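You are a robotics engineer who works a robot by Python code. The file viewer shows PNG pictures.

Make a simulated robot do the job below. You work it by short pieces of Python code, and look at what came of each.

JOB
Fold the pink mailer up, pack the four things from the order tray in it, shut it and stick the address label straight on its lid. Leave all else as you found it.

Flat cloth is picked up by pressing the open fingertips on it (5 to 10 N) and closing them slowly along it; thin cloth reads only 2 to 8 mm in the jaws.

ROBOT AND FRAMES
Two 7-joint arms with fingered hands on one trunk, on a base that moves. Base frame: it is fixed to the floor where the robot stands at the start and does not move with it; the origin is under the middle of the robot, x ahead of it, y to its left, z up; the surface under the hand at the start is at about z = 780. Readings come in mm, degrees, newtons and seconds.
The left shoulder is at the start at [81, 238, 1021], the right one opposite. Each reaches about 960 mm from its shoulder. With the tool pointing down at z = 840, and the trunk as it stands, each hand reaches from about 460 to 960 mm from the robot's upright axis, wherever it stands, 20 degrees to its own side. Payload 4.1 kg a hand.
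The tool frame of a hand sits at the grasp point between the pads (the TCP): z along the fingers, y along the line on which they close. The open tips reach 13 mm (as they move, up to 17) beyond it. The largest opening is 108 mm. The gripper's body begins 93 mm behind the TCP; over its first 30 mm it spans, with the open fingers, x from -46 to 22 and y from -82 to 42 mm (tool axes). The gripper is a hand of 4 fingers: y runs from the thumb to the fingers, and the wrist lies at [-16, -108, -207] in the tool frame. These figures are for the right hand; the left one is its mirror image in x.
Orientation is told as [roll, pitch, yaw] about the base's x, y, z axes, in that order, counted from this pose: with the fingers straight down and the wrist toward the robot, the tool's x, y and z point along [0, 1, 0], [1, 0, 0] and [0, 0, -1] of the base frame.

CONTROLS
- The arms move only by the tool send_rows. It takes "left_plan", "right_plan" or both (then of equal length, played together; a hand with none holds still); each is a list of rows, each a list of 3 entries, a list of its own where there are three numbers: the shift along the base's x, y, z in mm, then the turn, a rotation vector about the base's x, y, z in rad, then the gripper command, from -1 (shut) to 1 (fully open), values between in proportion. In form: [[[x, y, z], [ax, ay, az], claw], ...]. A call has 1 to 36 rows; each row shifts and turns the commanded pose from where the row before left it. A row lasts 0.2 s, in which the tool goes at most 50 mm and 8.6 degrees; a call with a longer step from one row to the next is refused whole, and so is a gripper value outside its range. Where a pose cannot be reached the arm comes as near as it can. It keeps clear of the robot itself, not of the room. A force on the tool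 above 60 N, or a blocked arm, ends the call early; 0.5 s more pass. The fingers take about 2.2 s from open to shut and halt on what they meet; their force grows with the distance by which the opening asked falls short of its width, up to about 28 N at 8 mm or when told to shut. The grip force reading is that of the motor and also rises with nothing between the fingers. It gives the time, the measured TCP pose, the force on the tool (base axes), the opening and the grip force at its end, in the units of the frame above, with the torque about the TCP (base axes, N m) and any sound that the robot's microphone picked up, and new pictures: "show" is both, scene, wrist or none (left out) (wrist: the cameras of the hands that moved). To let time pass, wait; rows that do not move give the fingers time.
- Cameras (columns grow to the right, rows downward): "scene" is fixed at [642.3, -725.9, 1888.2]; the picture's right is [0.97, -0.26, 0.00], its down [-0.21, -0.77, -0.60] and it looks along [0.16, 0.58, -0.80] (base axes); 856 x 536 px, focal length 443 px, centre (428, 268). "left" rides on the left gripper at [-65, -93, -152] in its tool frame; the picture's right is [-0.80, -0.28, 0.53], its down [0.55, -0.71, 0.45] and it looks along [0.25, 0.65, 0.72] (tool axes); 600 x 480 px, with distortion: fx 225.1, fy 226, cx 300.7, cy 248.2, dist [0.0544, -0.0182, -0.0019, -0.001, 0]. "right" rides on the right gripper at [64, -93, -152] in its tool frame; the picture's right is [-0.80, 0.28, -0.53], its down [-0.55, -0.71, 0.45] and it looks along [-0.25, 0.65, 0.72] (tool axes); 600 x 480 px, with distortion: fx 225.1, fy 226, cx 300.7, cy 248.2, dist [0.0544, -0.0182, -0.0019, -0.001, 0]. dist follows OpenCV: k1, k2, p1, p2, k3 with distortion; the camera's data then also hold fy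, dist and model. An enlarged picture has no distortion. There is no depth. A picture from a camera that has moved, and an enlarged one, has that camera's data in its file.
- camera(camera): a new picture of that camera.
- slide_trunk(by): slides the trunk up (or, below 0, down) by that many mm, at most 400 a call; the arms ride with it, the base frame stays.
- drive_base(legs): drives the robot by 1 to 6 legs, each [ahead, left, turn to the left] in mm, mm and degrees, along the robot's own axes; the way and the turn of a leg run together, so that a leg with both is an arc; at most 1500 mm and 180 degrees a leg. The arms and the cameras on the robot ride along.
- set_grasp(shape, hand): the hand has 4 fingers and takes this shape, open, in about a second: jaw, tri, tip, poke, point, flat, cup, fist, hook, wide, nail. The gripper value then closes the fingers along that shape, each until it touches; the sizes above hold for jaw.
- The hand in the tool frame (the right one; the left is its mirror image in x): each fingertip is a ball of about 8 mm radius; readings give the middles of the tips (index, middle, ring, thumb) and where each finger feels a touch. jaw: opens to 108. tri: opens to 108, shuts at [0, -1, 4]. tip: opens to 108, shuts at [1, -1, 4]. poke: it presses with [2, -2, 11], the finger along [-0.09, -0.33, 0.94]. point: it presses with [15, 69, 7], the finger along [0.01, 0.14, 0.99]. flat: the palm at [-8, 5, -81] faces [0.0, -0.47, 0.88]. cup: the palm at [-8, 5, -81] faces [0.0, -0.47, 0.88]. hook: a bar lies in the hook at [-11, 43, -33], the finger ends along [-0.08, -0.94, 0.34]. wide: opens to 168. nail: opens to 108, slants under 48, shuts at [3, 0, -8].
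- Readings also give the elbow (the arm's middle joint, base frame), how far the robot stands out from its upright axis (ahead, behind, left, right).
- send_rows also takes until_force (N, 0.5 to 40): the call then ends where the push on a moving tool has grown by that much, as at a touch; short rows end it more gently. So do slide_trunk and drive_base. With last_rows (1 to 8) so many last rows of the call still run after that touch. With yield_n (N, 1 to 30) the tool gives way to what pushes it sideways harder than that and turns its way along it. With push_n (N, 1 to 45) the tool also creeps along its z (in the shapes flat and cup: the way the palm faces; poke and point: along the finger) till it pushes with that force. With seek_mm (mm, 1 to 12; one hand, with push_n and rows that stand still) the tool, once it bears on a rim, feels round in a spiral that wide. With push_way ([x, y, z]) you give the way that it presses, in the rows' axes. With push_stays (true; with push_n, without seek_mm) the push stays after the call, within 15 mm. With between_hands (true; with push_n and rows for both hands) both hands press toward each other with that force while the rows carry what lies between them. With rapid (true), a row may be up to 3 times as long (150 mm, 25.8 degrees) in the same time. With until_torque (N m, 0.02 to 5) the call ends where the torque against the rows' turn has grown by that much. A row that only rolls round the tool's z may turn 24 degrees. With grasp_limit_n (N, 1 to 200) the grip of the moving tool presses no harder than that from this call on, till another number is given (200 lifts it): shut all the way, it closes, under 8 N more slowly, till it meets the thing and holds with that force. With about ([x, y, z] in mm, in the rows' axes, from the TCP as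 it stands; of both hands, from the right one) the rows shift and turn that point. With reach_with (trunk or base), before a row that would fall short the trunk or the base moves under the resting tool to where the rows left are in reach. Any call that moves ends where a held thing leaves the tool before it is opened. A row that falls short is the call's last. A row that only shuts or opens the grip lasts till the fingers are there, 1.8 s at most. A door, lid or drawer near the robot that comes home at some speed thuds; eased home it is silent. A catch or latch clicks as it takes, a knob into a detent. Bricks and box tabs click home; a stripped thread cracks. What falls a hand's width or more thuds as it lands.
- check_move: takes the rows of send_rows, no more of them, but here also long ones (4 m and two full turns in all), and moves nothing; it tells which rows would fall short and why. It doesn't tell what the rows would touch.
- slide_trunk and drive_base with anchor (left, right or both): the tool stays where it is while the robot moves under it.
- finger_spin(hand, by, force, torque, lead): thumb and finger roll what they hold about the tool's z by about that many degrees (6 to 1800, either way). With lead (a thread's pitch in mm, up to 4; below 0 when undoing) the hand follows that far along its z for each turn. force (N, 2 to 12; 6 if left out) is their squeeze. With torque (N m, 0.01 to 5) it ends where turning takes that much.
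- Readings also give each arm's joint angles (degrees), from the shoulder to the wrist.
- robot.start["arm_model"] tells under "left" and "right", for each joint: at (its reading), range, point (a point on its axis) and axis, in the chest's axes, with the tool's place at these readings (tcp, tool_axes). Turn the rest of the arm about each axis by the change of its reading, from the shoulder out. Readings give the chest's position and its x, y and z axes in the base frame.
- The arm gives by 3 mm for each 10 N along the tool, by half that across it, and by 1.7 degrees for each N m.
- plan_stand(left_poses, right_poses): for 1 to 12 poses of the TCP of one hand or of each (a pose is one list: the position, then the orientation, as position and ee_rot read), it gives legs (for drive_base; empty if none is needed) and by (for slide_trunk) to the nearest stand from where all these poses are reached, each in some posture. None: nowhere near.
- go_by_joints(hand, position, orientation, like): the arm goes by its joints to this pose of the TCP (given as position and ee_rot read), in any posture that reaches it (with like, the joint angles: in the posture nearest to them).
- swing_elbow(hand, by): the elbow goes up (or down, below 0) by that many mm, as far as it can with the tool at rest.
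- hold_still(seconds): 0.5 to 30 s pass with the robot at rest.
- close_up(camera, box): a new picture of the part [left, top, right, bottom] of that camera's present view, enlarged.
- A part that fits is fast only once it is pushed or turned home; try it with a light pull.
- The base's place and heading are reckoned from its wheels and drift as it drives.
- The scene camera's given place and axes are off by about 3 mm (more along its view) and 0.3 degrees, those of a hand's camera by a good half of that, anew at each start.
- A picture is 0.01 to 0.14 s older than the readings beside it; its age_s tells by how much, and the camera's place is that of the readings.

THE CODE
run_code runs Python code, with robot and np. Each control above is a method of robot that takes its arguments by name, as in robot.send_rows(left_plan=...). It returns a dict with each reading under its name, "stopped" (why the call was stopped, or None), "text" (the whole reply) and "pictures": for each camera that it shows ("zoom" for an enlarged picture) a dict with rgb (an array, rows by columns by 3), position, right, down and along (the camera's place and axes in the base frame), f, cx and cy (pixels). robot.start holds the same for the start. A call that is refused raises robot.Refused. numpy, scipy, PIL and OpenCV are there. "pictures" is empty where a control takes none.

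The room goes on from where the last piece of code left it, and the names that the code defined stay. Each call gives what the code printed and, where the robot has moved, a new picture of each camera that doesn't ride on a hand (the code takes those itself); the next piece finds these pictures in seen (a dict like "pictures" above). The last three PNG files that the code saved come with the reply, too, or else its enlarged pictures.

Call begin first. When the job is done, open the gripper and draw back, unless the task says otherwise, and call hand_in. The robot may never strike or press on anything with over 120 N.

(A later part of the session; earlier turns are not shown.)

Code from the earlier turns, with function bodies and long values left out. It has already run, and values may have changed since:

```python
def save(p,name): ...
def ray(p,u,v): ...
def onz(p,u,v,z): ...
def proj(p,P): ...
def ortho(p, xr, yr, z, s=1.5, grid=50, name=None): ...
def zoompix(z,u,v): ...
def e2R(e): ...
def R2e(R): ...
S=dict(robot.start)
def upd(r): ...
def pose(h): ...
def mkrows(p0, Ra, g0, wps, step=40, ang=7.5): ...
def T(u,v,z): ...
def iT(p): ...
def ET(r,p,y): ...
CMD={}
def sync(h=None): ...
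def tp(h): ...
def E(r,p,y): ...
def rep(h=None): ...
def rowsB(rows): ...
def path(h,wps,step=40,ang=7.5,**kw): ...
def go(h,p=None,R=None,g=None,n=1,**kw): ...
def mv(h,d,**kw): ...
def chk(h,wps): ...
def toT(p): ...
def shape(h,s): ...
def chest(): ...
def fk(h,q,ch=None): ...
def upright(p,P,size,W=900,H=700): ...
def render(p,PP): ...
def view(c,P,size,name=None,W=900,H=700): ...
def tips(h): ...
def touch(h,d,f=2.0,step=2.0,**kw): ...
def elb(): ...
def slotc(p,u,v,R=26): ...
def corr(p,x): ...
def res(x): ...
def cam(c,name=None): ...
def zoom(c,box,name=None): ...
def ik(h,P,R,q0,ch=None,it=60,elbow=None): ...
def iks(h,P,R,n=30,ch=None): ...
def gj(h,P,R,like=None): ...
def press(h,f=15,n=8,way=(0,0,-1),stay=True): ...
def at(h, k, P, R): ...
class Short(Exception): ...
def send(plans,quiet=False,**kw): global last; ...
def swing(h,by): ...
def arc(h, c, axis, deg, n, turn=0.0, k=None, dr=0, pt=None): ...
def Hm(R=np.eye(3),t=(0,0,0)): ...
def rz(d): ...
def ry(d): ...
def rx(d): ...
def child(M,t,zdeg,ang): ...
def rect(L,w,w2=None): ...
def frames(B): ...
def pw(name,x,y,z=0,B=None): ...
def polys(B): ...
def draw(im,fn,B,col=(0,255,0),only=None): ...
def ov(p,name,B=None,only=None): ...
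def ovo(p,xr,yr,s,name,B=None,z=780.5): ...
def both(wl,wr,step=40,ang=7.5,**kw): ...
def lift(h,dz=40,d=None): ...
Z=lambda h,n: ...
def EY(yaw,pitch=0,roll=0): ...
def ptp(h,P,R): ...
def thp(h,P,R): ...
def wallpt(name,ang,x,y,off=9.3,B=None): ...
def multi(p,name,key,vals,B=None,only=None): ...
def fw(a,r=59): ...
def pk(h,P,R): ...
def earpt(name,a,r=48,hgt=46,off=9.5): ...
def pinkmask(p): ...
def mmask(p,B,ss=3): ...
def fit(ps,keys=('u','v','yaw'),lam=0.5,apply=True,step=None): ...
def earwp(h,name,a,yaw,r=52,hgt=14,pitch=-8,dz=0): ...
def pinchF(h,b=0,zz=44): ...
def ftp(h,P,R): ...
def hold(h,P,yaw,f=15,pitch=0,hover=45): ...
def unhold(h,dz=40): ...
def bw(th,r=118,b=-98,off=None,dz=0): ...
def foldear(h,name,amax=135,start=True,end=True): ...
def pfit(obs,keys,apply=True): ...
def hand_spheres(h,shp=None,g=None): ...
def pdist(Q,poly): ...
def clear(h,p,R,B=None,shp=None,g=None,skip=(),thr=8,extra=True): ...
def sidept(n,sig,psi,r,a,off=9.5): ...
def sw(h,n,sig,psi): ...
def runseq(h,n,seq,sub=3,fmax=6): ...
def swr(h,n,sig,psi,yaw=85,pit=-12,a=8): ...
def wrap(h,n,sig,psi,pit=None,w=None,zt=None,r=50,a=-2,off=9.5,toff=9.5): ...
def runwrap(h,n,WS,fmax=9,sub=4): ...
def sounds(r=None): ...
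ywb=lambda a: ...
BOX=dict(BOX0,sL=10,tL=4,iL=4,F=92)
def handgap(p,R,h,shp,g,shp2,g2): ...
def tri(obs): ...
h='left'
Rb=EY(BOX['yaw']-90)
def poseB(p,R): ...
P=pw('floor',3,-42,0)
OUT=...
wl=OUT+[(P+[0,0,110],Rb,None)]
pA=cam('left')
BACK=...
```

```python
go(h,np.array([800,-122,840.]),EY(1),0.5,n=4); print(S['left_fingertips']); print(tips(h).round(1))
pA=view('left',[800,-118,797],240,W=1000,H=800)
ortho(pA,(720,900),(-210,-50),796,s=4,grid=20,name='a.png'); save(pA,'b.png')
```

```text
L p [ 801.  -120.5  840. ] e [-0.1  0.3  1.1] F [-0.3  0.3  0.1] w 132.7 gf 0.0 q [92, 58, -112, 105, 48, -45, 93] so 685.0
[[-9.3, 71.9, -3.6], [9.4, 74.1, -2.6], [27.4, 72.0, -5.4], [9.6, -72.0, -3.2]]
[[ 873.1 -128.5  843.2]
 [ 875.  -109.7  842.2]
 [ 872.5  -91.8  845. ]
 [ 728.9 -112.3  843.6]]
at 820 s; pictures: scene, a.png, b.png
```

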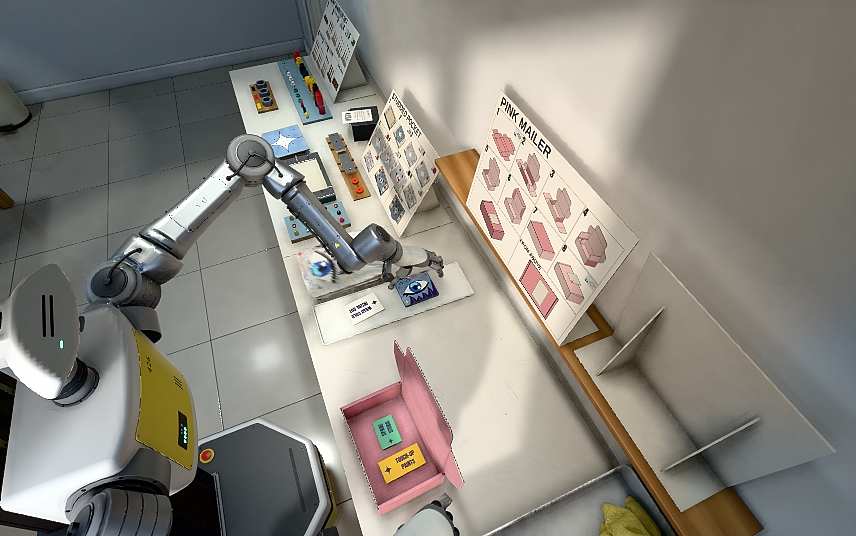

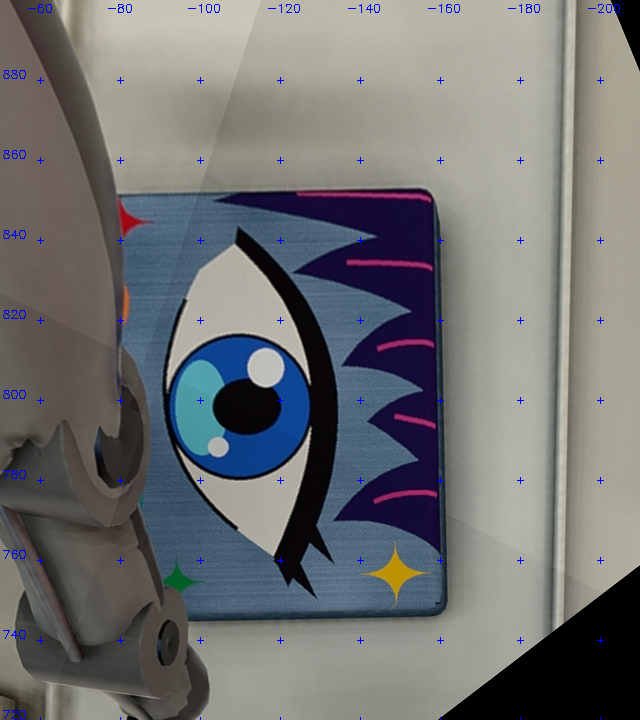

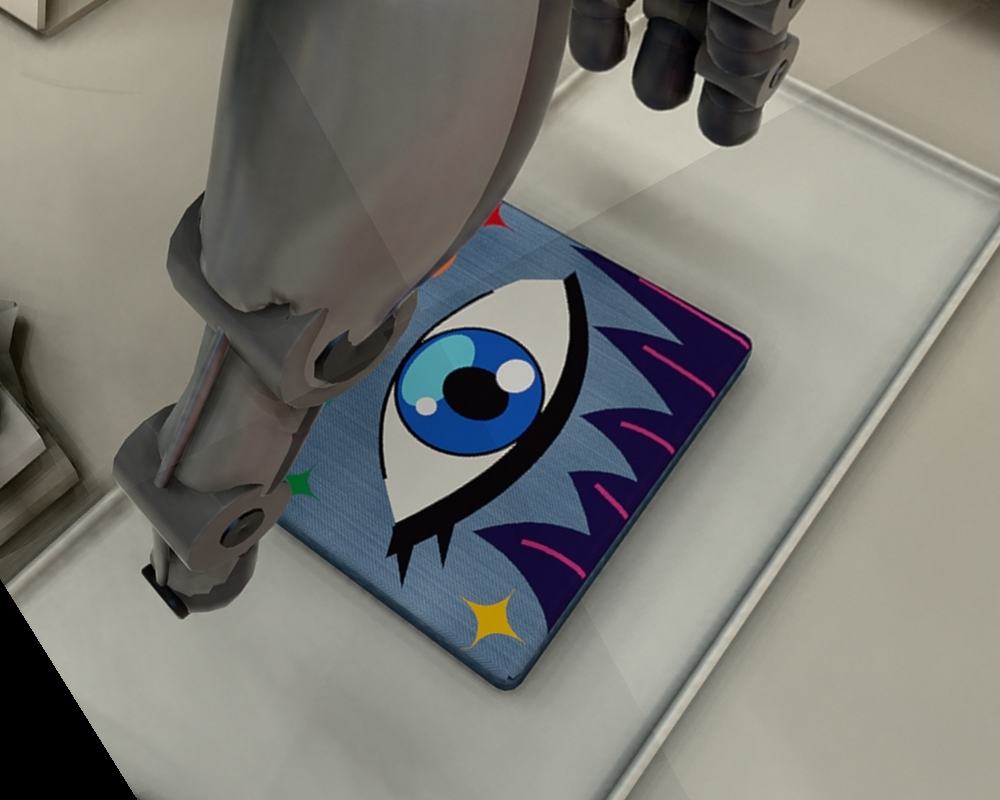

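```python
go(h,np.array([799.5,-124.5,815.]),EY(1),0.37,n=4); print(S['left_fingertips'])
touch(h,[0,0,-21],2); print(tips(h).round(1))
go(h,None,None,-1,n=5,grasp_limit_n=10); print(S['left_fingertips']); pP=tp(h)[0].copy()
mv(h,[0,0,24],step=8); mv(h,[-30,0,70],step=20)
cam('left','a.png')
```

```text
L p [ 800.2 -123.1  813.1] e [-0.1  0.3  1.1] F [-0.4  0.1 -0.4] w 117.6 gf 6.2 q [89, 56, -112, 103, 44, -44, 95] so 685.0
[[-9.3, 66.8, 0.8], [9.7, 67.0, 0.5], [26.9, 64.5, -1.8], [8.0, -64.6, 0.0]]
L p [ 799.3 -124.4  794.7] e [-0.1  0.1  1.1] F [-0.4  0.4  2.2] w 114.5 gf 0.0 q [87, 56, -112, 102, 41, -44, 97] so 685.0
    left_touch: [-, [12.8, 67.8, 10.9], -, -]
[[ 864.9 -131.8  792.8]
 [ 866.  -112.7  792.3]
 [ 863.3  -96.3  796.3]
 [ 733.8 -117.2  794.5]]
L p [ 800.2 -123.7  795.7] e [0. 0. 1.] F [1.  0.4 5.5] w 107.2 gf 9.8 q [87, 56, -112, 102, 41, -44, 97] so 685.0
    left_touch: [[-8.7, 54.0, -0.4], [11.0, 59.5, 8.6], [26.8, 53.8, 0.4], [6.7, -54.9, -1.3]]
[[-9.4, 61.1, 4.2], [9.8, 61.3, 3.8], [27.1, 60.1, -0.5], [7.1, -61.6, 1.5]]
>> ['stopped in row 3 (left hand): the held thing left the tool; the commanded pose is now the measured one']
L p [ 798.4 -122.9  815.1] e [0.  0.3 1. ] F [-0.3  0.  -0.1] w 97.2 gf 0.1 q [89, 57, -112, 104, 44, -45, 96] so 685.0
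R p [ 582.4 -725.1 1035.5] e [-0.2 -9.4 15.1] F [ 0.7  0.5 -0.7] w 0.0 gf 0.1 q [126, 116, -124, 141, 70, -44, 42] so 685.0
Traceback (most recent call last):
  File "code10", line 43, in mv
    def mv(h,d,**kw): return go(h,CMD[h][0]+np.array(d,float),**kw)
                             ~~^^^^^^^^^^^^^^^^^^^^^^^^^^^^^^^^^^^^
  File "code10", line 42, in go
    def go(h,p=None,R=None,g=None,n=1,**kw): return path(h,[(p,R,g,n)],**kw)
                                                    ~~~~^^^^^^^^^^^^^^^^^^^^
  File "code10", line 41, in path
    p,R=CMD[h]; return send({h:mkrows(p,R,grip[h],wps,step,ang)},**kw)
                       ~~~~^^^^^^^^^^^^^^^^^^^^^^^^^^^^^^^^^^^^^^^^^^^
  File "code21", line 24, in send
    rep(); raise Short(r['stopped'] or 'short')
           ^^^^^^^^^^^^^^^^^^^^^^^^^^^^^^^^^^^^
Short: stopped in row 3 (left hand): the held thing left the tool; the commanded pose is now the measured one
at 828 s; pictures: scene
```

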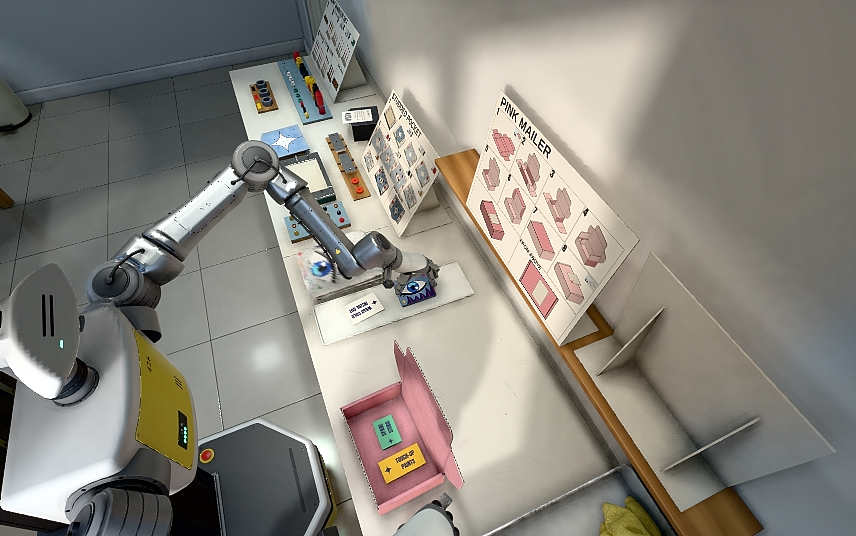

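```python
go(h,np.array([799.5,-124.5,835.]),EY(1),0.45,n=4); print(S['left_fingertips'])
pA=view('left',[800,-118,797],240,W=1000,H=800)
ortho(pA,(720,900),(-210,-50),796,s=4,grid=20,name='a.png'); 
view('left',[755,-150,790],70,'b.png')
```

```text
L p [ 800.  -125.3  835.7] e [0.  0.2 1. ] F [-0.4  0.1  0.2] w 92.0 gf 0.0 q [91, 58, -112, 105, 47, -46, 94] so 685.0
[[-8.8, 52.9, 3.2], [10.5, 52.8, 5.2], [28.0, 54.6, -0.2], [5.9, -52.9, 3.8]]
at 831 s; pictures: scene, a.png, b.png
```

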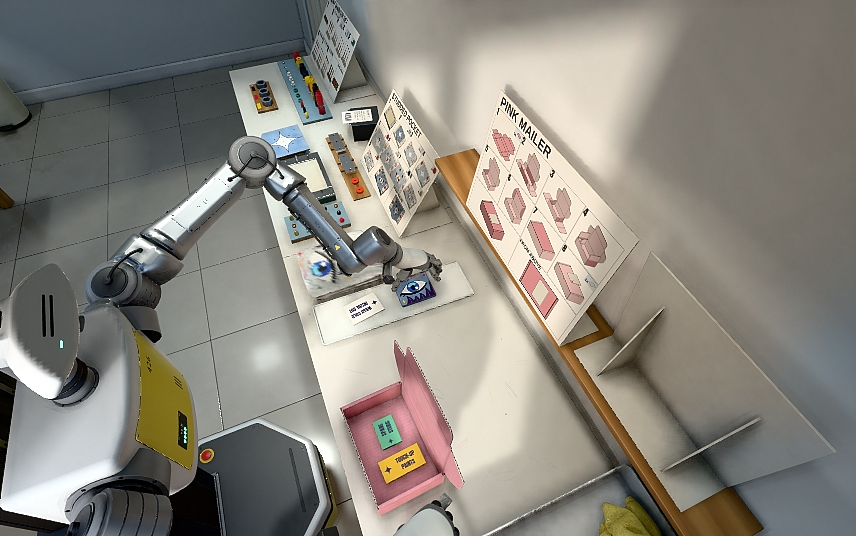

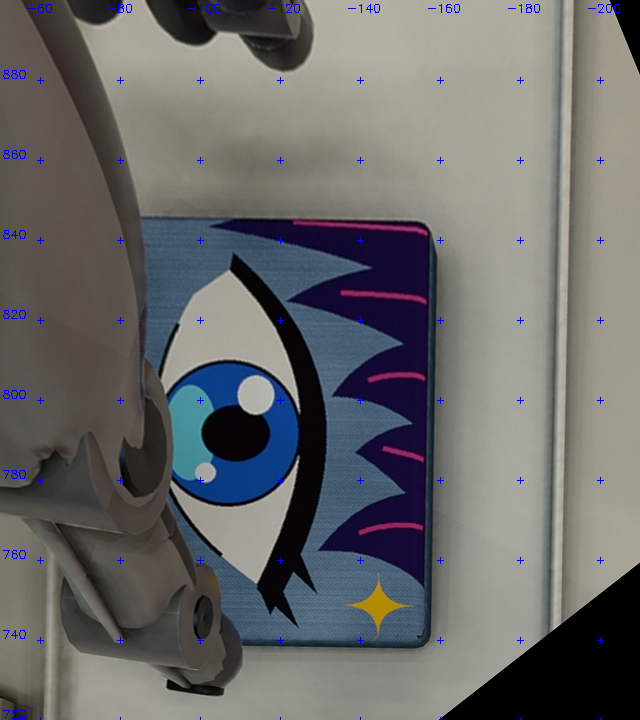

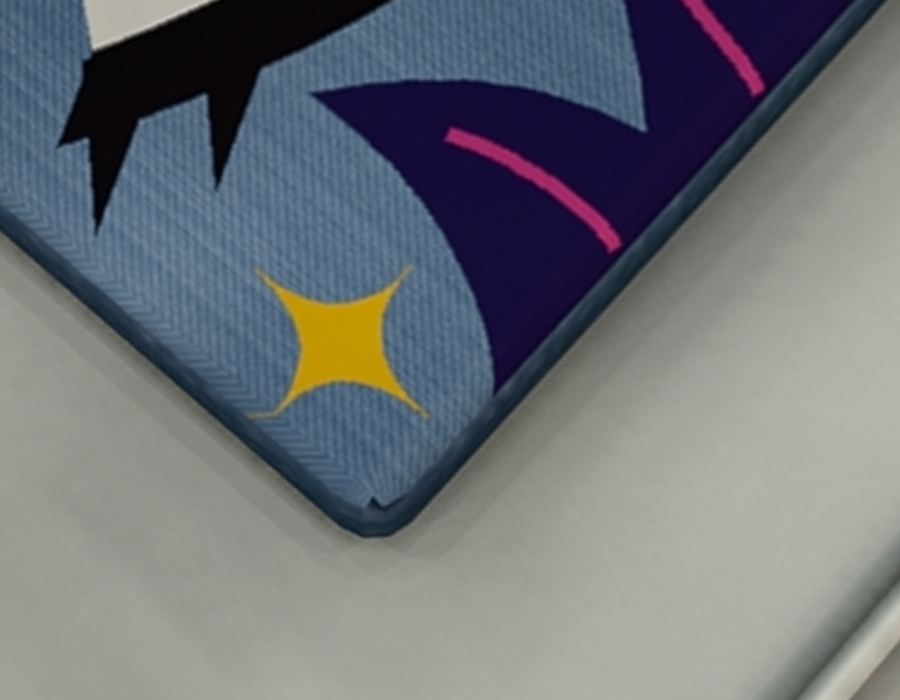

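```python
def setg(h,g,n=3,**kw): return send({h:[[[0,0,0],[0,0,0],g] for i in range(n)]},**kw)
setg(h,0.45); print(S['left_fingertips'])
go(h,np.array([792.5,-122.5,812.]),EY(-0.5),0.42,n=3); touch(h,[0,0,-15.5],2); print(tips(h).round(1))
setg(h,0.2,n=5,grasp_limit_n=5); print(S['left_fingertips'])
mv(h,[0,-13,0],step=3); setg(h,0.45); sync(h); mv(h,[0,0,45],step=15)
pA=view('left',[790,-125,797],260,W=1000,H=800)
ortho(pA,(720,900),(-210,-50),796,s=4,grid=20,name='a.png'); 
pB=view('scene',[790,-125,790],260); ortho(pB,(720,900),(-210,-50),796,s=4,grid=20,name='b.png');
```

```text
L p [ 800.  -125.4  835.5] e [0.  0.3 1. ] F [-0.8  0.7  1.3] w 118.2 gf 0.1 q [91, 58, -112, 105, 47, -46, 94] so 685.0
[[-8.4, 66.1, 1.8], [10.4, 68.4, 0.5], [28.3, 69.0, -4.4], [8.8, -67.8, -2.0]]
L p [ 792.  -123.1  812.5] e [-0.1  0.1 -0.6] F [0.3 0.3 0.2] w 115.6 gf 0.1 q [88, 58, -112, 105, 42, -44, 95] so 685.0
L p [ 791.7 -123.3  799. ] e [-0.1  0.1 -0.6] F [-0.6  0.5 -0.3] w 115.5 gf 0.0 q [87, 57, -112, 104, 40, -44, 96] so 685.0
[[ 858.3 -133.   796.8]
 [ 859.  -114.8  797.5]
 [ 859.4  -96.3  801.8]
 [ 725.5 -115.   800.1]]
L p [ 790.2 -123.9  799.2] e [-0.1  0.2 -0.6] F [-0.8 -0.4  2.4] w 107.4 gf 4.6 q [88, 57, -112, 104, 41, -44, 96] so 685.0
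    left_touch: [[-8.5, 52.5, 1.9], [8.9, 51.4, 5.2], [28.2, 53.5, 1.0], [6.8, -55.9, 1.5]]
[[-9.1, 59.3, 5.1], [9.8, 59.3, 4.9], [27.3, 57.9, -0.7], [8.2, -64.0, 1.1]]
L p [ 791.8 -136.6  798.9] e [ 0.   0.2 -0.6] F [0.6 1.  2.9] w 103.9 gf 4.8 q [87, 56, -112, 104, 41, -45, 97] so 685.0
    left_touch: [[-9.4, 51.4, 0.1], [10.3, 53.3, 4.5], [26.7, 52.6, 0.2], [6.9, -54.9, 0.4]]
L p [ 790.4 -136.8  796.8] e [-0.1  0.1 -0.6] F [-0.1 -0.1 -0.3] w 122.4 gf 0.2 q [87, 56, -112, 104, 41, -45, 97] so 685.0
L p [ 791.1 -136.8  842.1] e [-0.1  0.  -0.4] F [0.3 0.3 0.7] w 122.6 gf 0.1 q [92, 58, -112, 106, 46, -46, 94] so 685.0
at 842 s; pictures: scene, a.png, b.png
```

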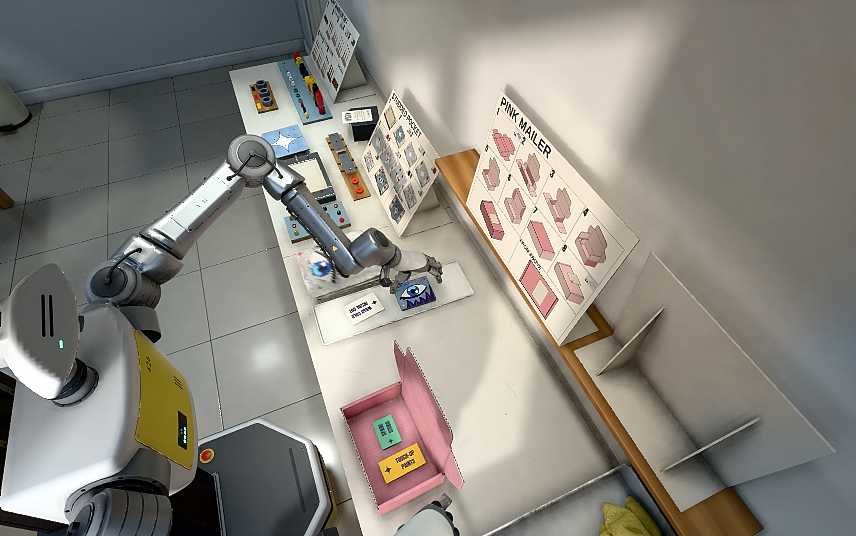

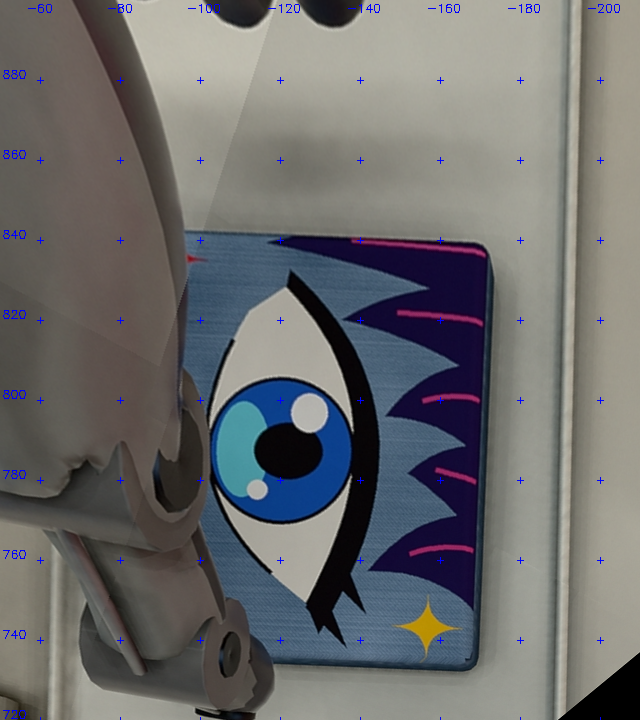

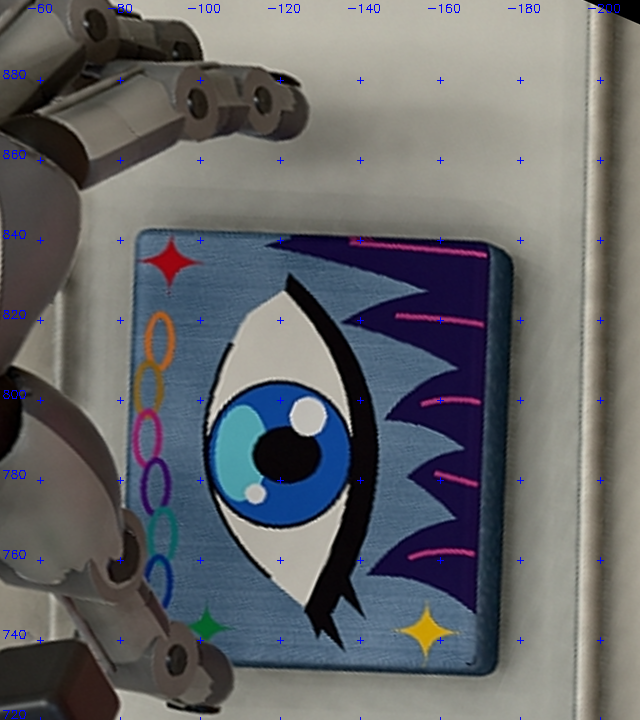

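```python
mv(h,[0,0,40],quiet=True); shape(h,'jaw')
Rp=EY(-92.3); Pq=np.array([780.5,-126.3,797.5])
wl=[(np.array([785,-135,885.]),EY(-12,-22),0.75),(np.array([783,-135,885.]),EY(-38,-26),None),(np.array([781,-135,880.]),EY(-65,-22),None),(Pq+[0,0,70],Rp,None),(Pq+[0,0,30],Rp,None)]
chk(h,wl+[(Pq,Rp,None)]); path(h,wl); print(tips(h).round(1)); elb()
pA=view('left',[787,-126,797],260,W=1000,H=800)
ortho(pA,(720,900),(-210,-50),796,s=4,grid=20,name='a.png'); save(pA,'b.png')
```

```text
left jaw [[-7.4, 61.2, 4.4], [9.7, 61.5, 4.3], [27.1, 61.6, 0.2], [7.1, -61.0, 2.5]] None
every row is in reach
left 
L p [ 780.6 -124.7  830.1] e [ -0.2  -0.4 -92. ] F [-0.7 -0.2 -0.9] w 94.8 gf 0.1 q [84, 52, -108, 58, -22, 60, 83] so 685.0
[[ 770.8 -179.4  827. ]
 [ 788.3 -179.7  825.9]
 [ 805.5 -181.2  830.2]
 [ 789.3  -69.7  825.9]]
elbows [ 498.   93. 1142.] [ 141. -942. 1224.] [768.0, 289.0, 510.0, 685.0]
at 847 s; pictures: scene, a.png, b.png
```

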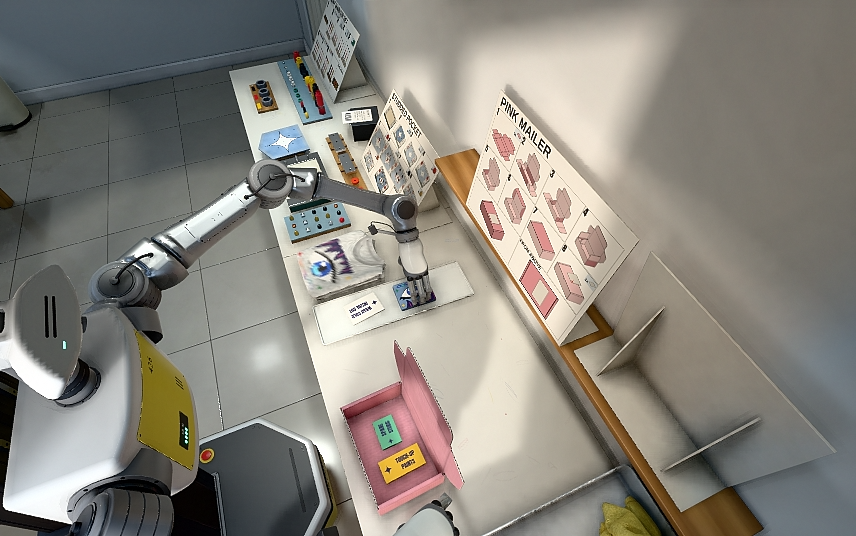

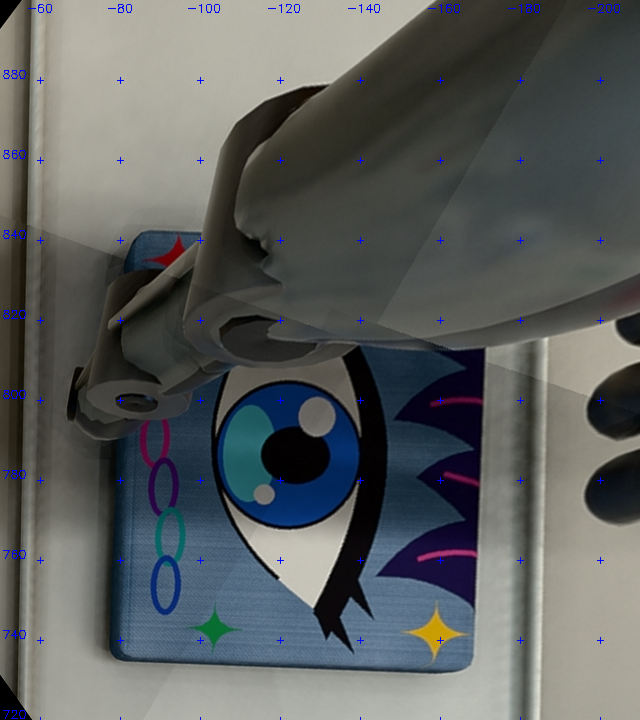

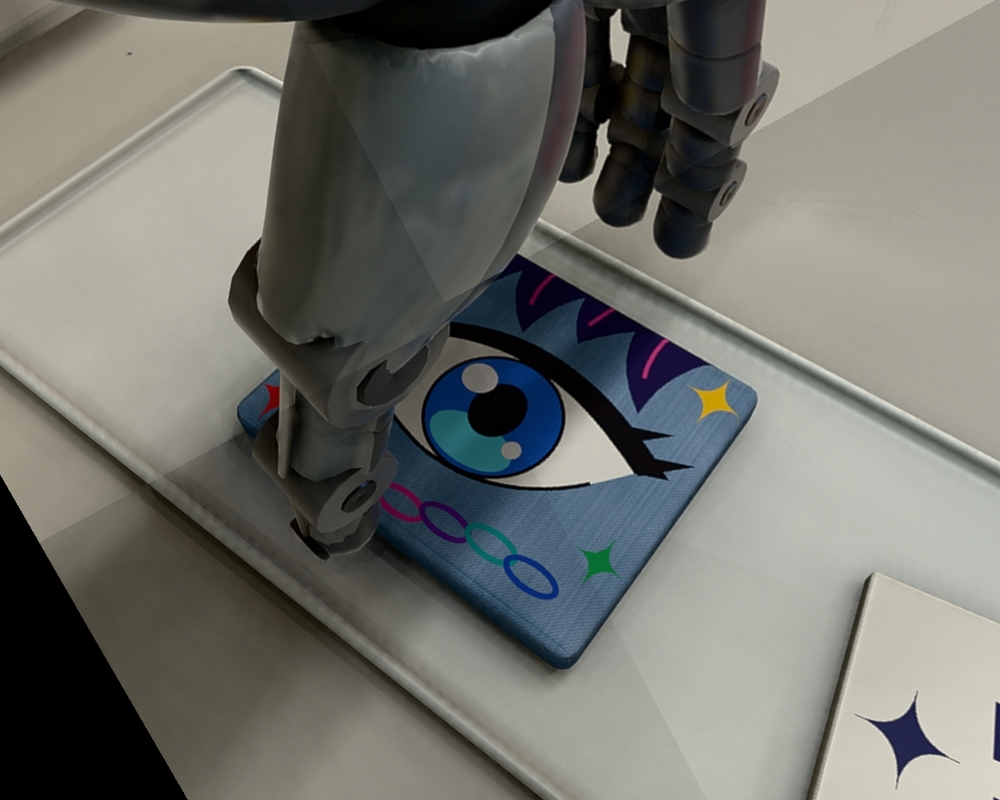

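```python
go(h,Pq+[0,-0.3,14],Rp,0.78,step=10); print(tips(h).round(1))
touch(h,[0,0,-14.3],2); print(tips(h).round(1))
setg(h,-1,n=6,grasp_limit_n=10); print(S['left_fingertips']); pP=tp(h)[0].copy()
mv(h,[0,0,10],step=4); print(S['left_fingertips'])
cam('left','a.png')
```

```text
L p [ 779.9 -126.7  812.7] e [ -0.2  -0.4 -92. ] F [-0.7 -0.1  0.9] w 95.4 gf 0.1 q [82, 50, -108, 57, -22, 59, 82] so 685.0
[[ 769.8 -182.7  810. ]
 [ 787.8 -183.2  809. ]
 [ 804.8 -183.2  812.8]
 [ 788.6  -71.7  808.5]]
L p [ 780.7 -126.5  797.3] e [ -0.2  -0.4 -92. ] F [0.4 0.1 0. ] w 95.4 gf 0.1 q [80, 49, -108, 56, -22, 59, 81] so 685.0
[[ 770.7 -182.5  794.6]
 [ 788.6 -183.   793.6]
 [ 805.7 -183.   797.4]
 [ 789.4  -71.5  793.1]]
L p [ 780.9 -126.5  797.3] e [ -0.2  -0.4 -92. ] F [-0.2  0.3  0.3] w 86.1 gf 10.6 q [80, 49, -108, 56, -22, 59, 81] so 685.0
    left_touch: [[-9.7, 45.1, 4.8], [10.1, 45.3, 4.0], [27.3, 45.5, 0.2], [5.8, -44.8, 3.5]]
[[-9.0, 49.9, 4.9], [10.0, 51.6, 4.5], [27.2, 50.6, -0.7], [5.7, -50.7, 2.6]]
L p [ 781.9 -126.7  807. ] e [ -0.2  -0.4 -92. ] F [-0.1  0.  -0.1] w 88.0 gf 10.1 q [81, 50, -108, 56, -22, 59, 81] so 685.0
    left_touch: [[-9.6, 45.3, 5.5], [9.9, 44.7, 3.6], [26.8, 44.2, -0.2], [5.4, -44.6, 1.2]]
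[[-9.0, 49.9, 4.9], [10.0, 51.6, 4.5], [27.1, 50.0, -0.4], [5.7, -50.7, 2.6]]
at 853 s; pictures: scene, a.png
```

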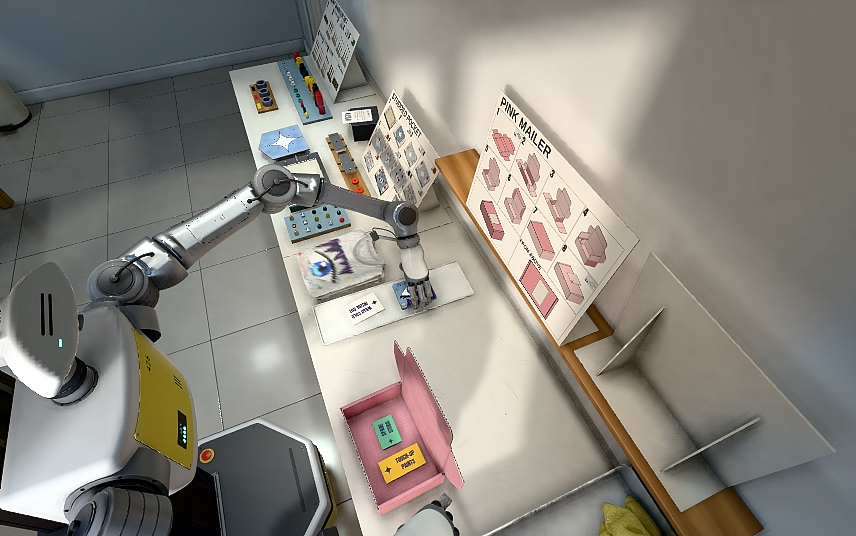

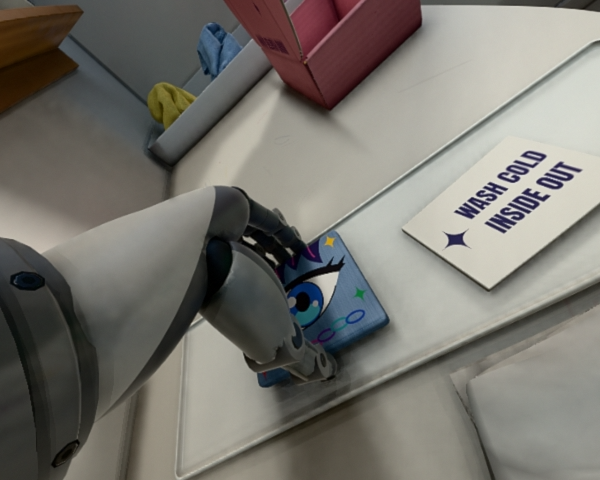

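```python
Rb=EY(BOX['yaw']-90)
P=pw('floor',1,-3,0); P[2]=811
wl=[(np.array([775,-130,835.]),Rp,None),(np.array([640,-210,835.]),Rb,None),(np.array([568,-280,850.]),Rb,None),(np.array([568,-300,885.]),Rb,None)]
wl2=[(P+[0,0,74],Rb,None),(P+[0,0,14],Rb,None)]
chk(h,wl+wl2); path(h,wl,step=25)
path(h,wl2,step=20)
view('scene',[575,-505,820],420,'a.png'); cam('left','b.png')
```

```text
every row is in reach
left 
L p [ 570.6 -300.3  885.3] e [ -0.1   0.  -87.1] F [0.6 0.8 0.1] w 84.3 gf 9.7 q [104, 55, -120, 111, -39, 20, 124] so 685.0
    left_touch: [[-8.2, 45.1, 4.4], [10.6, 45.3, 3.7], [27.2, 44.7, -0.4], [6.1, -44.6, 3.3]]
L p [ 579.9 -513.4  826.9] e [ -0.1  -0.1 -87.1] F [-0.1 -0.2 -0.8] w 83.6 gf 9.7 q [106, 21, -120, 90, -29, 11, 132] so 686.0
    left_touch: [[-9.8, 44.7, 3.6], [8.5, 45.3, 4.2], [27.1, 45.7, 0.0], [5.9, -45.0, 2.7]]
at 861 s; pictures: scene, a.png, b.png
```

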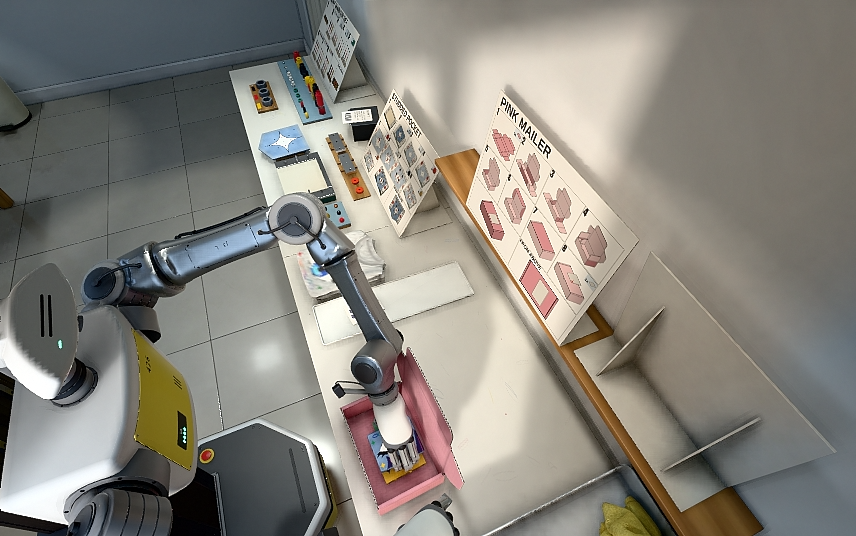

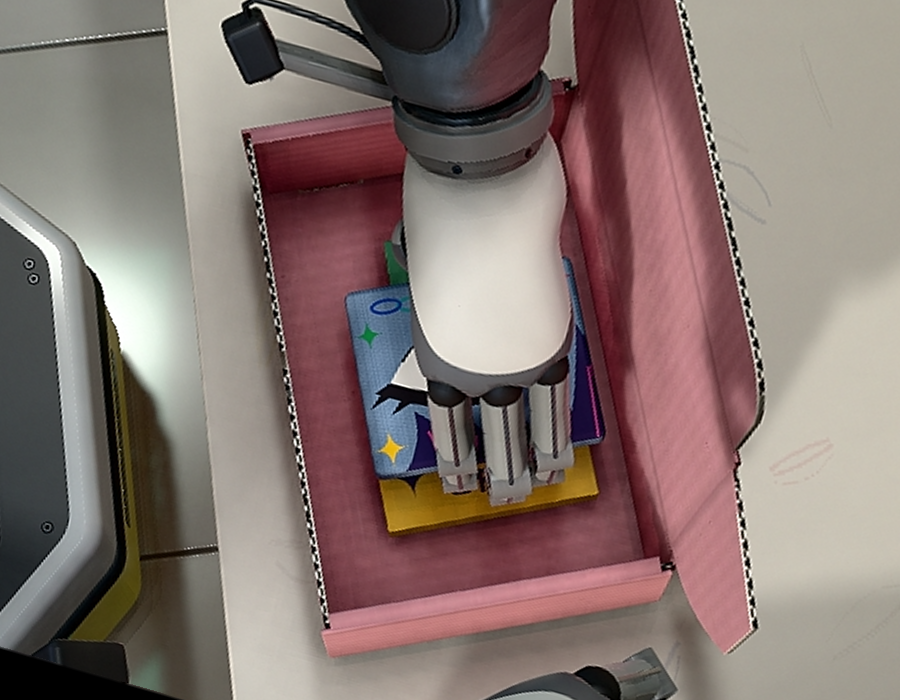

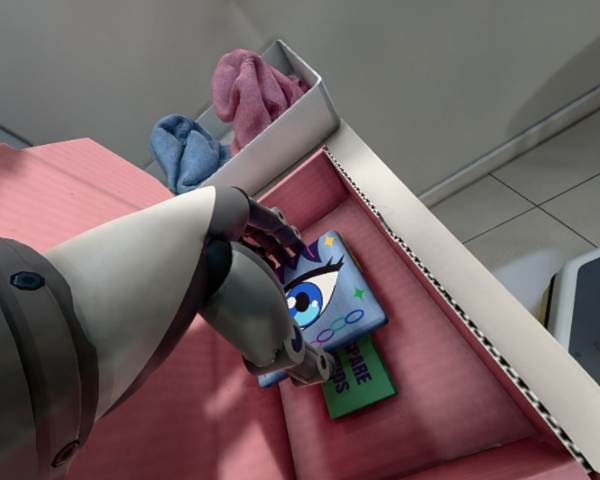

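```python
touch(h,[0,0,-18],1.5); sync(h); setg(h,0.78); mv(h,[-3,0,80],step=20)
Rc=EY(-81.3); cc=np.array([634.5,-116.5,0])
wl=[(np.array([568,-300,900.]),Rb,None),(np.array([625,-130,880.]),Rc,0.5)]
chk(h,wl); path(h,wl); shape(h,'tri')
go(h,np.array([633,-116.5,825.]),Rc,0.48,n=4); print(tips(h).round(1))
pA=view('left',[635,-116,790],240,W=1000,H=800)
ortho(pA,(560,720),(-210,-50),789,s=5,grid=20,name='a.png'); view('scene',[575,-505,820],420,'b.png')
```

```text
>> ["stopped in row 9 (left hand): the force on the tool changed by as much as was asked; the commanded pose now lies on the row's line, as far along as th"]
L p [ 578.2 -514.4  808.5] e [  0.   -0.2 -87.1] F [ 0.5 -0.4  1.3] w 83.3 gf 10.2 q [104, 20, -120, 90, -29, 10, 131] so 686.0
    left_touch: [[-8.2, 44.9, 3.6], [9.9, 44.8, 3.6], [27.2, 44.1, 1.3], [6.4, -45.2, 2.2]]
L p [ 579.4 -514.   810.1] e [ -0.1  -0.1 -87.1] F [-0.4 -0.2  0.4] w 94.4 gf 0.0 q [104, 20, -120, 90, -29, 10, 131] so 686.0
L p [ 576.5 -512.7  888. ] e [  0.   -0.1 -87.1] F [-0.1 -0.4  0. ] w 94.3 gf 0.1 q [112, 24, -119, 94, -26, 14, 133] so 686.0
every row is in reach
left 
L p [ 623.6 -129.7  880.1] e [ -0.1   0.  -81.3] F [0.5 0.5 0.1] w 82.3 gf 0.1 q [96, 74, -119, 104, -32, 33, 104] so 685.0
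left tri [[-9.8, 59.5, 3.3], [10.0, 62.6, 4.6], [27.3, -8.4, -55.6], [7.2, -61.3, 2.0]] None
L p [ 632.7 -118.5  826.3] e [ -0.3   0.  -81.3] F [-0.7 -0.7 -0.4] w 86.2 gf 0.0 q [88, 71, -117, 100, -31, 31, 98] so 684.0
[[ 631.3 -169.   821.1]
 [ 649.  -164.4  822.1]
 [ 658.4 -108.1  885. ]
 [ 631.8  -69.3  823.8]]
at 872 s; pictures: scene, a.png, b.png
```

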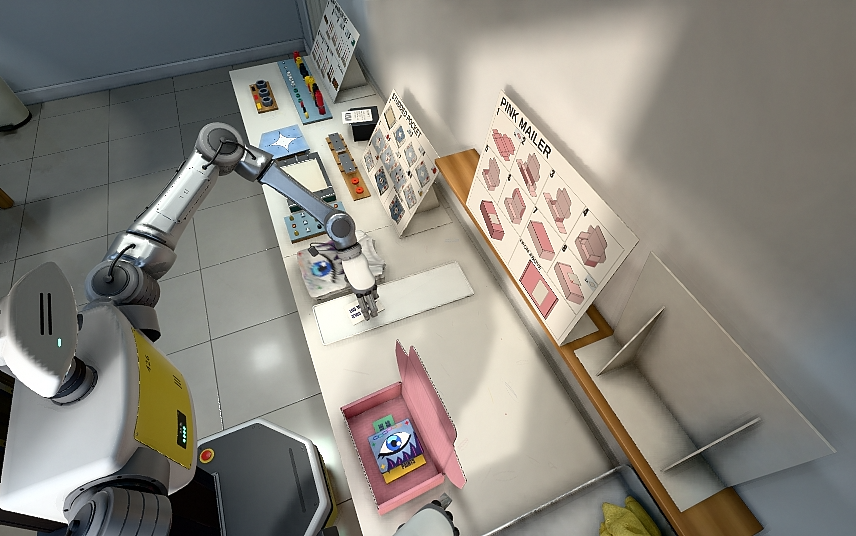

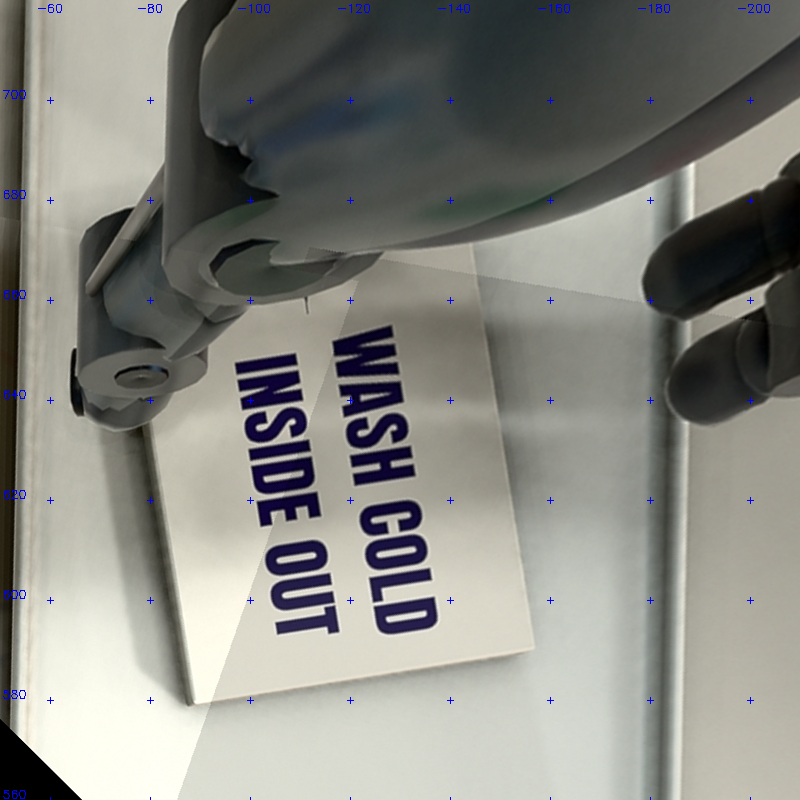

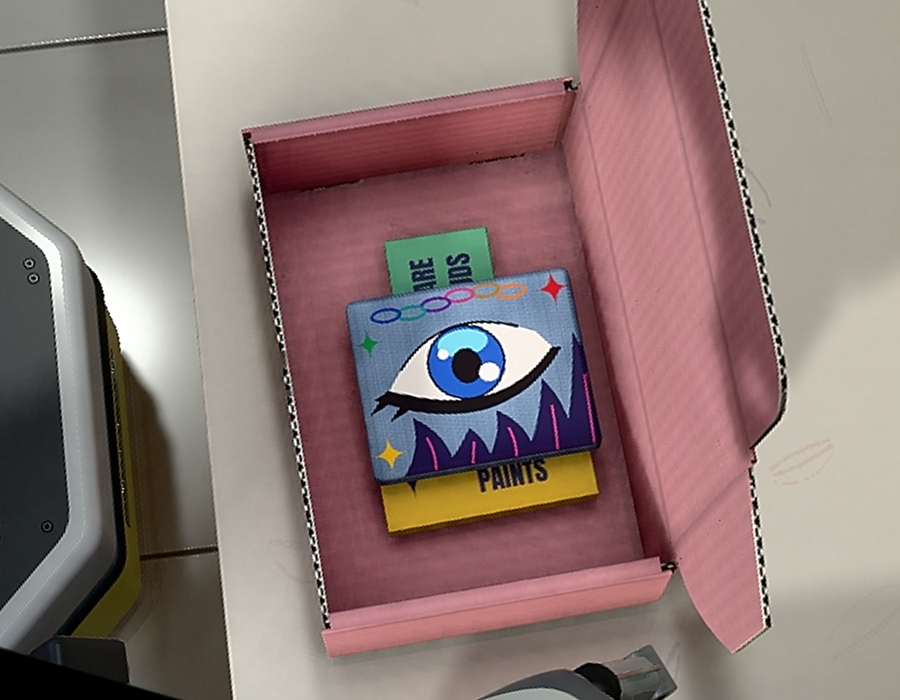

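```python
go(h,np.array([633,-115.8,806.]),Rc,0.4,n=3); print(S['left_fingertips'])
touch(h,[0,0,-13],1.5,step=1.5); print(tips(h).round(1))
r=send({h:[[[0,0,0],[0,0,0],-1] for i in range(8)]},grasp_limit_n=4,push_n=1.5); print(S['left_fingertips']); print(tips(h).round(1))
view('left',[635,-116,790],200,'a.png')
```

```text
L p [ 635.  -118.   806.4] e [ -0.3   0.  -81.3] F [0.  0.  0.3] w 73.3 gf 0.0 q [86, 70, -116, 99, -30, 30, 96] so 684.0
[[-8.6, 47.2, 4.4], [8.4, 42.9, 3.6], [26.8, -7.8, -61.5], [4.8, -42.2, 2.5]]
>> ["stopped in row 9 (left hand): the force on the tool changed by as much as was asked; the commanded pose now lies on the row's line, as far along as th"]
L p [ 632.2 -117.6  796. ] e [ -0.2   0.  -81.3] F [0.3 0.3 0.6] w 77.8 gf 0.1 q [84, 70, -116, 99, -30, 29, 96] so 684.0
    left_touch: [-, [13.7, 44.4, 12.9], -, -]
[[ 630.4 -164.8  790.7]
 [ 648.4 -160.9  791.5]
 [ 657.7 -106.8  855.8]
 [ 630.9  -70.4  793.1]]
L p [ 632.5 -118.   798.6] e [ -0.2   0.1 -81.3] F [-0.2 -0.7  1.2] w 63.3 gf 3.8 q [85, 70, -116, 99, -31, 29, 96] so 684.0
    left_touch: [[-8.9, 34.0, 7.9], [8.2, 34.1, 7.9], -, [4.3, -36.0, 7.9]]
[[-9.1, 39.2, 5.3], [8.4, 39.3, 4.7], [26.8, -6.1, -66.6], [4.2, -39.3, 2.6]]
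[[ 629.4 -158.1  793.3]
 [ 646.7 -155.5  793.8]
 [ 658.3 -107.9  865.1]
 [ 630.7  -78.5  796.1]]
at 879 s; pictures: scene, a.png
```

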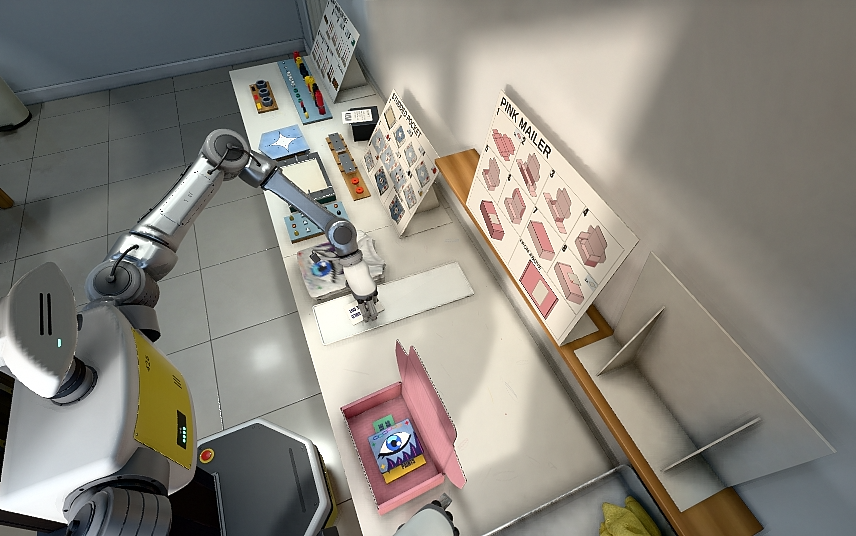

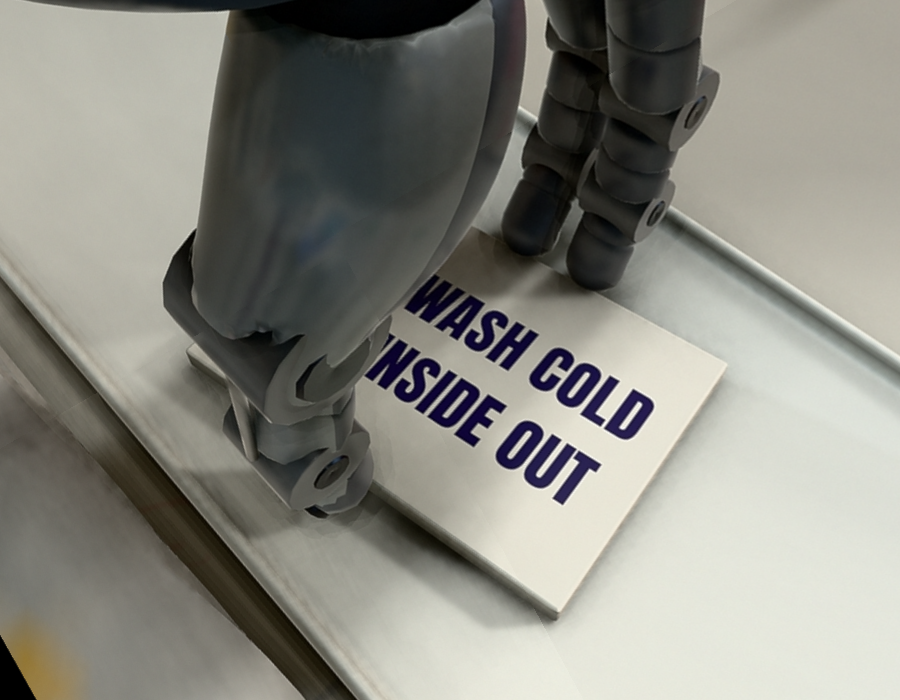

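```python
setg(h,0.4); Rc=EY(-81.3,-1.4)
go(h,np.array([633,-117,800.]),Rc,n=2); touch(h,[0,0,-6],2.0,step=1); print(tips(h).round(1), CMD[h][0])
go(h,np.array([633,-117,794.8]),Rc,n=2)
setg(h,-1,n=8,grasp_limit_n=5); print(S['left_fingertips']); print(tips(h).round(1))
```

```text
L p [ 632.4 -117.8  798.1] e [ -0.2   0.  -81.3] F [-0.3  0.1  0.8] w 74.4 gf 0.0 q [85, 70, -116, 99, -30, 29, 96] so 684.0
L p [ 634.2 -114.8  798.5] e [  0.1  -1.5 -81.3] F [ 0.3  1.3 -0.5] w 74.4 gf 0.0 q [83, 71, -114, 99, -29, 30, 94] so 684.0
>> ["stopped in row 3 (left hand): the force on the tool changed by as much as was asked; the commanded pose now lies on the row's line, as far along as th"]
L p [ 631.6 -114.2  796.4] e [  0.2  -1.5 -81.2] F [-0.1  0.7 -1.2] w 74.6 gf 0.0 q [83, 71, -114, 99, -30, 29, 94] so 684.0
[[ 629.4 -160.1  794. ]
 [ 647.6 -156.8  793.3]
 [ 657.  -101.1  856. ]
 [ 629.9  -67.5  791.7]] [ 631.6  -114.19  796.4 ]
L p [ 634.6 -118.   795.9] e [  0.2  -1.3 -81.1] F [-0.4  0.3  3.3] w 75.4 gf 0.1 q [83, 70, -115, 98, -30, 29, 94] so 684.0
    left_touch: [-, -, -, [2.5, -52.3, 10.8]]
L p [ 634.3 -118.2  797.3] e [  0.3  -1.4 -81.3] F [-0.4  0.6  4.1] w 64.1 gf 4.8 q [83, 70, -115, 98, -30, 29, 94] so 684.0
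    left_touch: [[-9.4, 32.0, 7.8], [9.1, 31.2, 7.6], -, [4.0, -39.8, 7.3]]
[[-9.3, 35.8, 3.1], [9.2, 37.0, 3.8], [27.5, -5.9, -70.5], [5.2, -43.2, 3.5]]
[[ 630.5 -155.1  795. ]
 [ 649.  -153.5  794.5]
 [ 659.9 -106.6  867.8]
 [ 632.9  -74.8  792.8]]
at 886 s; pictures: scene
```

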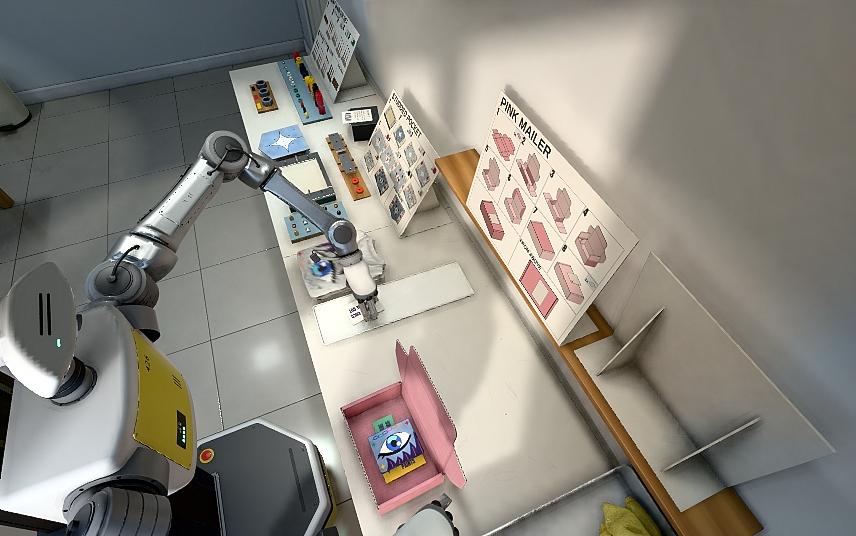

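```python
try:
    mv(h,[0,0,10],step=3); print(S['left_fingertips'])
    r=upd(robot.hold_still(seconds=2)); rep(h); print([l for l in r['text'].split('\n') if 'touch' in l])
except Short as e: print(e)
view('left',[635,-116,795],200,'a.png')
```

```text
L p [ 633.6 -117.9  805.9] e [  0.3  -1.5 -81.3] F [-0.3  0.1 -0.3] w 51.3 gf 4.6 q [84, 71, -115, 99, -30, 30, 95] so 684.0
    left_touch: [-, [4.4, 31.5, 13.1], -, [10.2, -37.8, 10.2]]
[[-8.9, 30.5, 4.2], [8.8, 34.3, 4.7], [27.5, -5.9, -70.5], [2.7, -35.3, 2.8]]
L p [ 633.7 -117.9  805.9] e [  0.1  -1.6 -81.1] F [ 1.  -0.5  0.1] w 50.5 gf 5.3 q [84, 71, -115, 99, -30, 30, 95] so 684.0
['left_touch: [-, [4.1, 32.0, 12.8], -, [10.0, -38.1, 12.2]]']
at 889 s; pictures: scene, a.png
```

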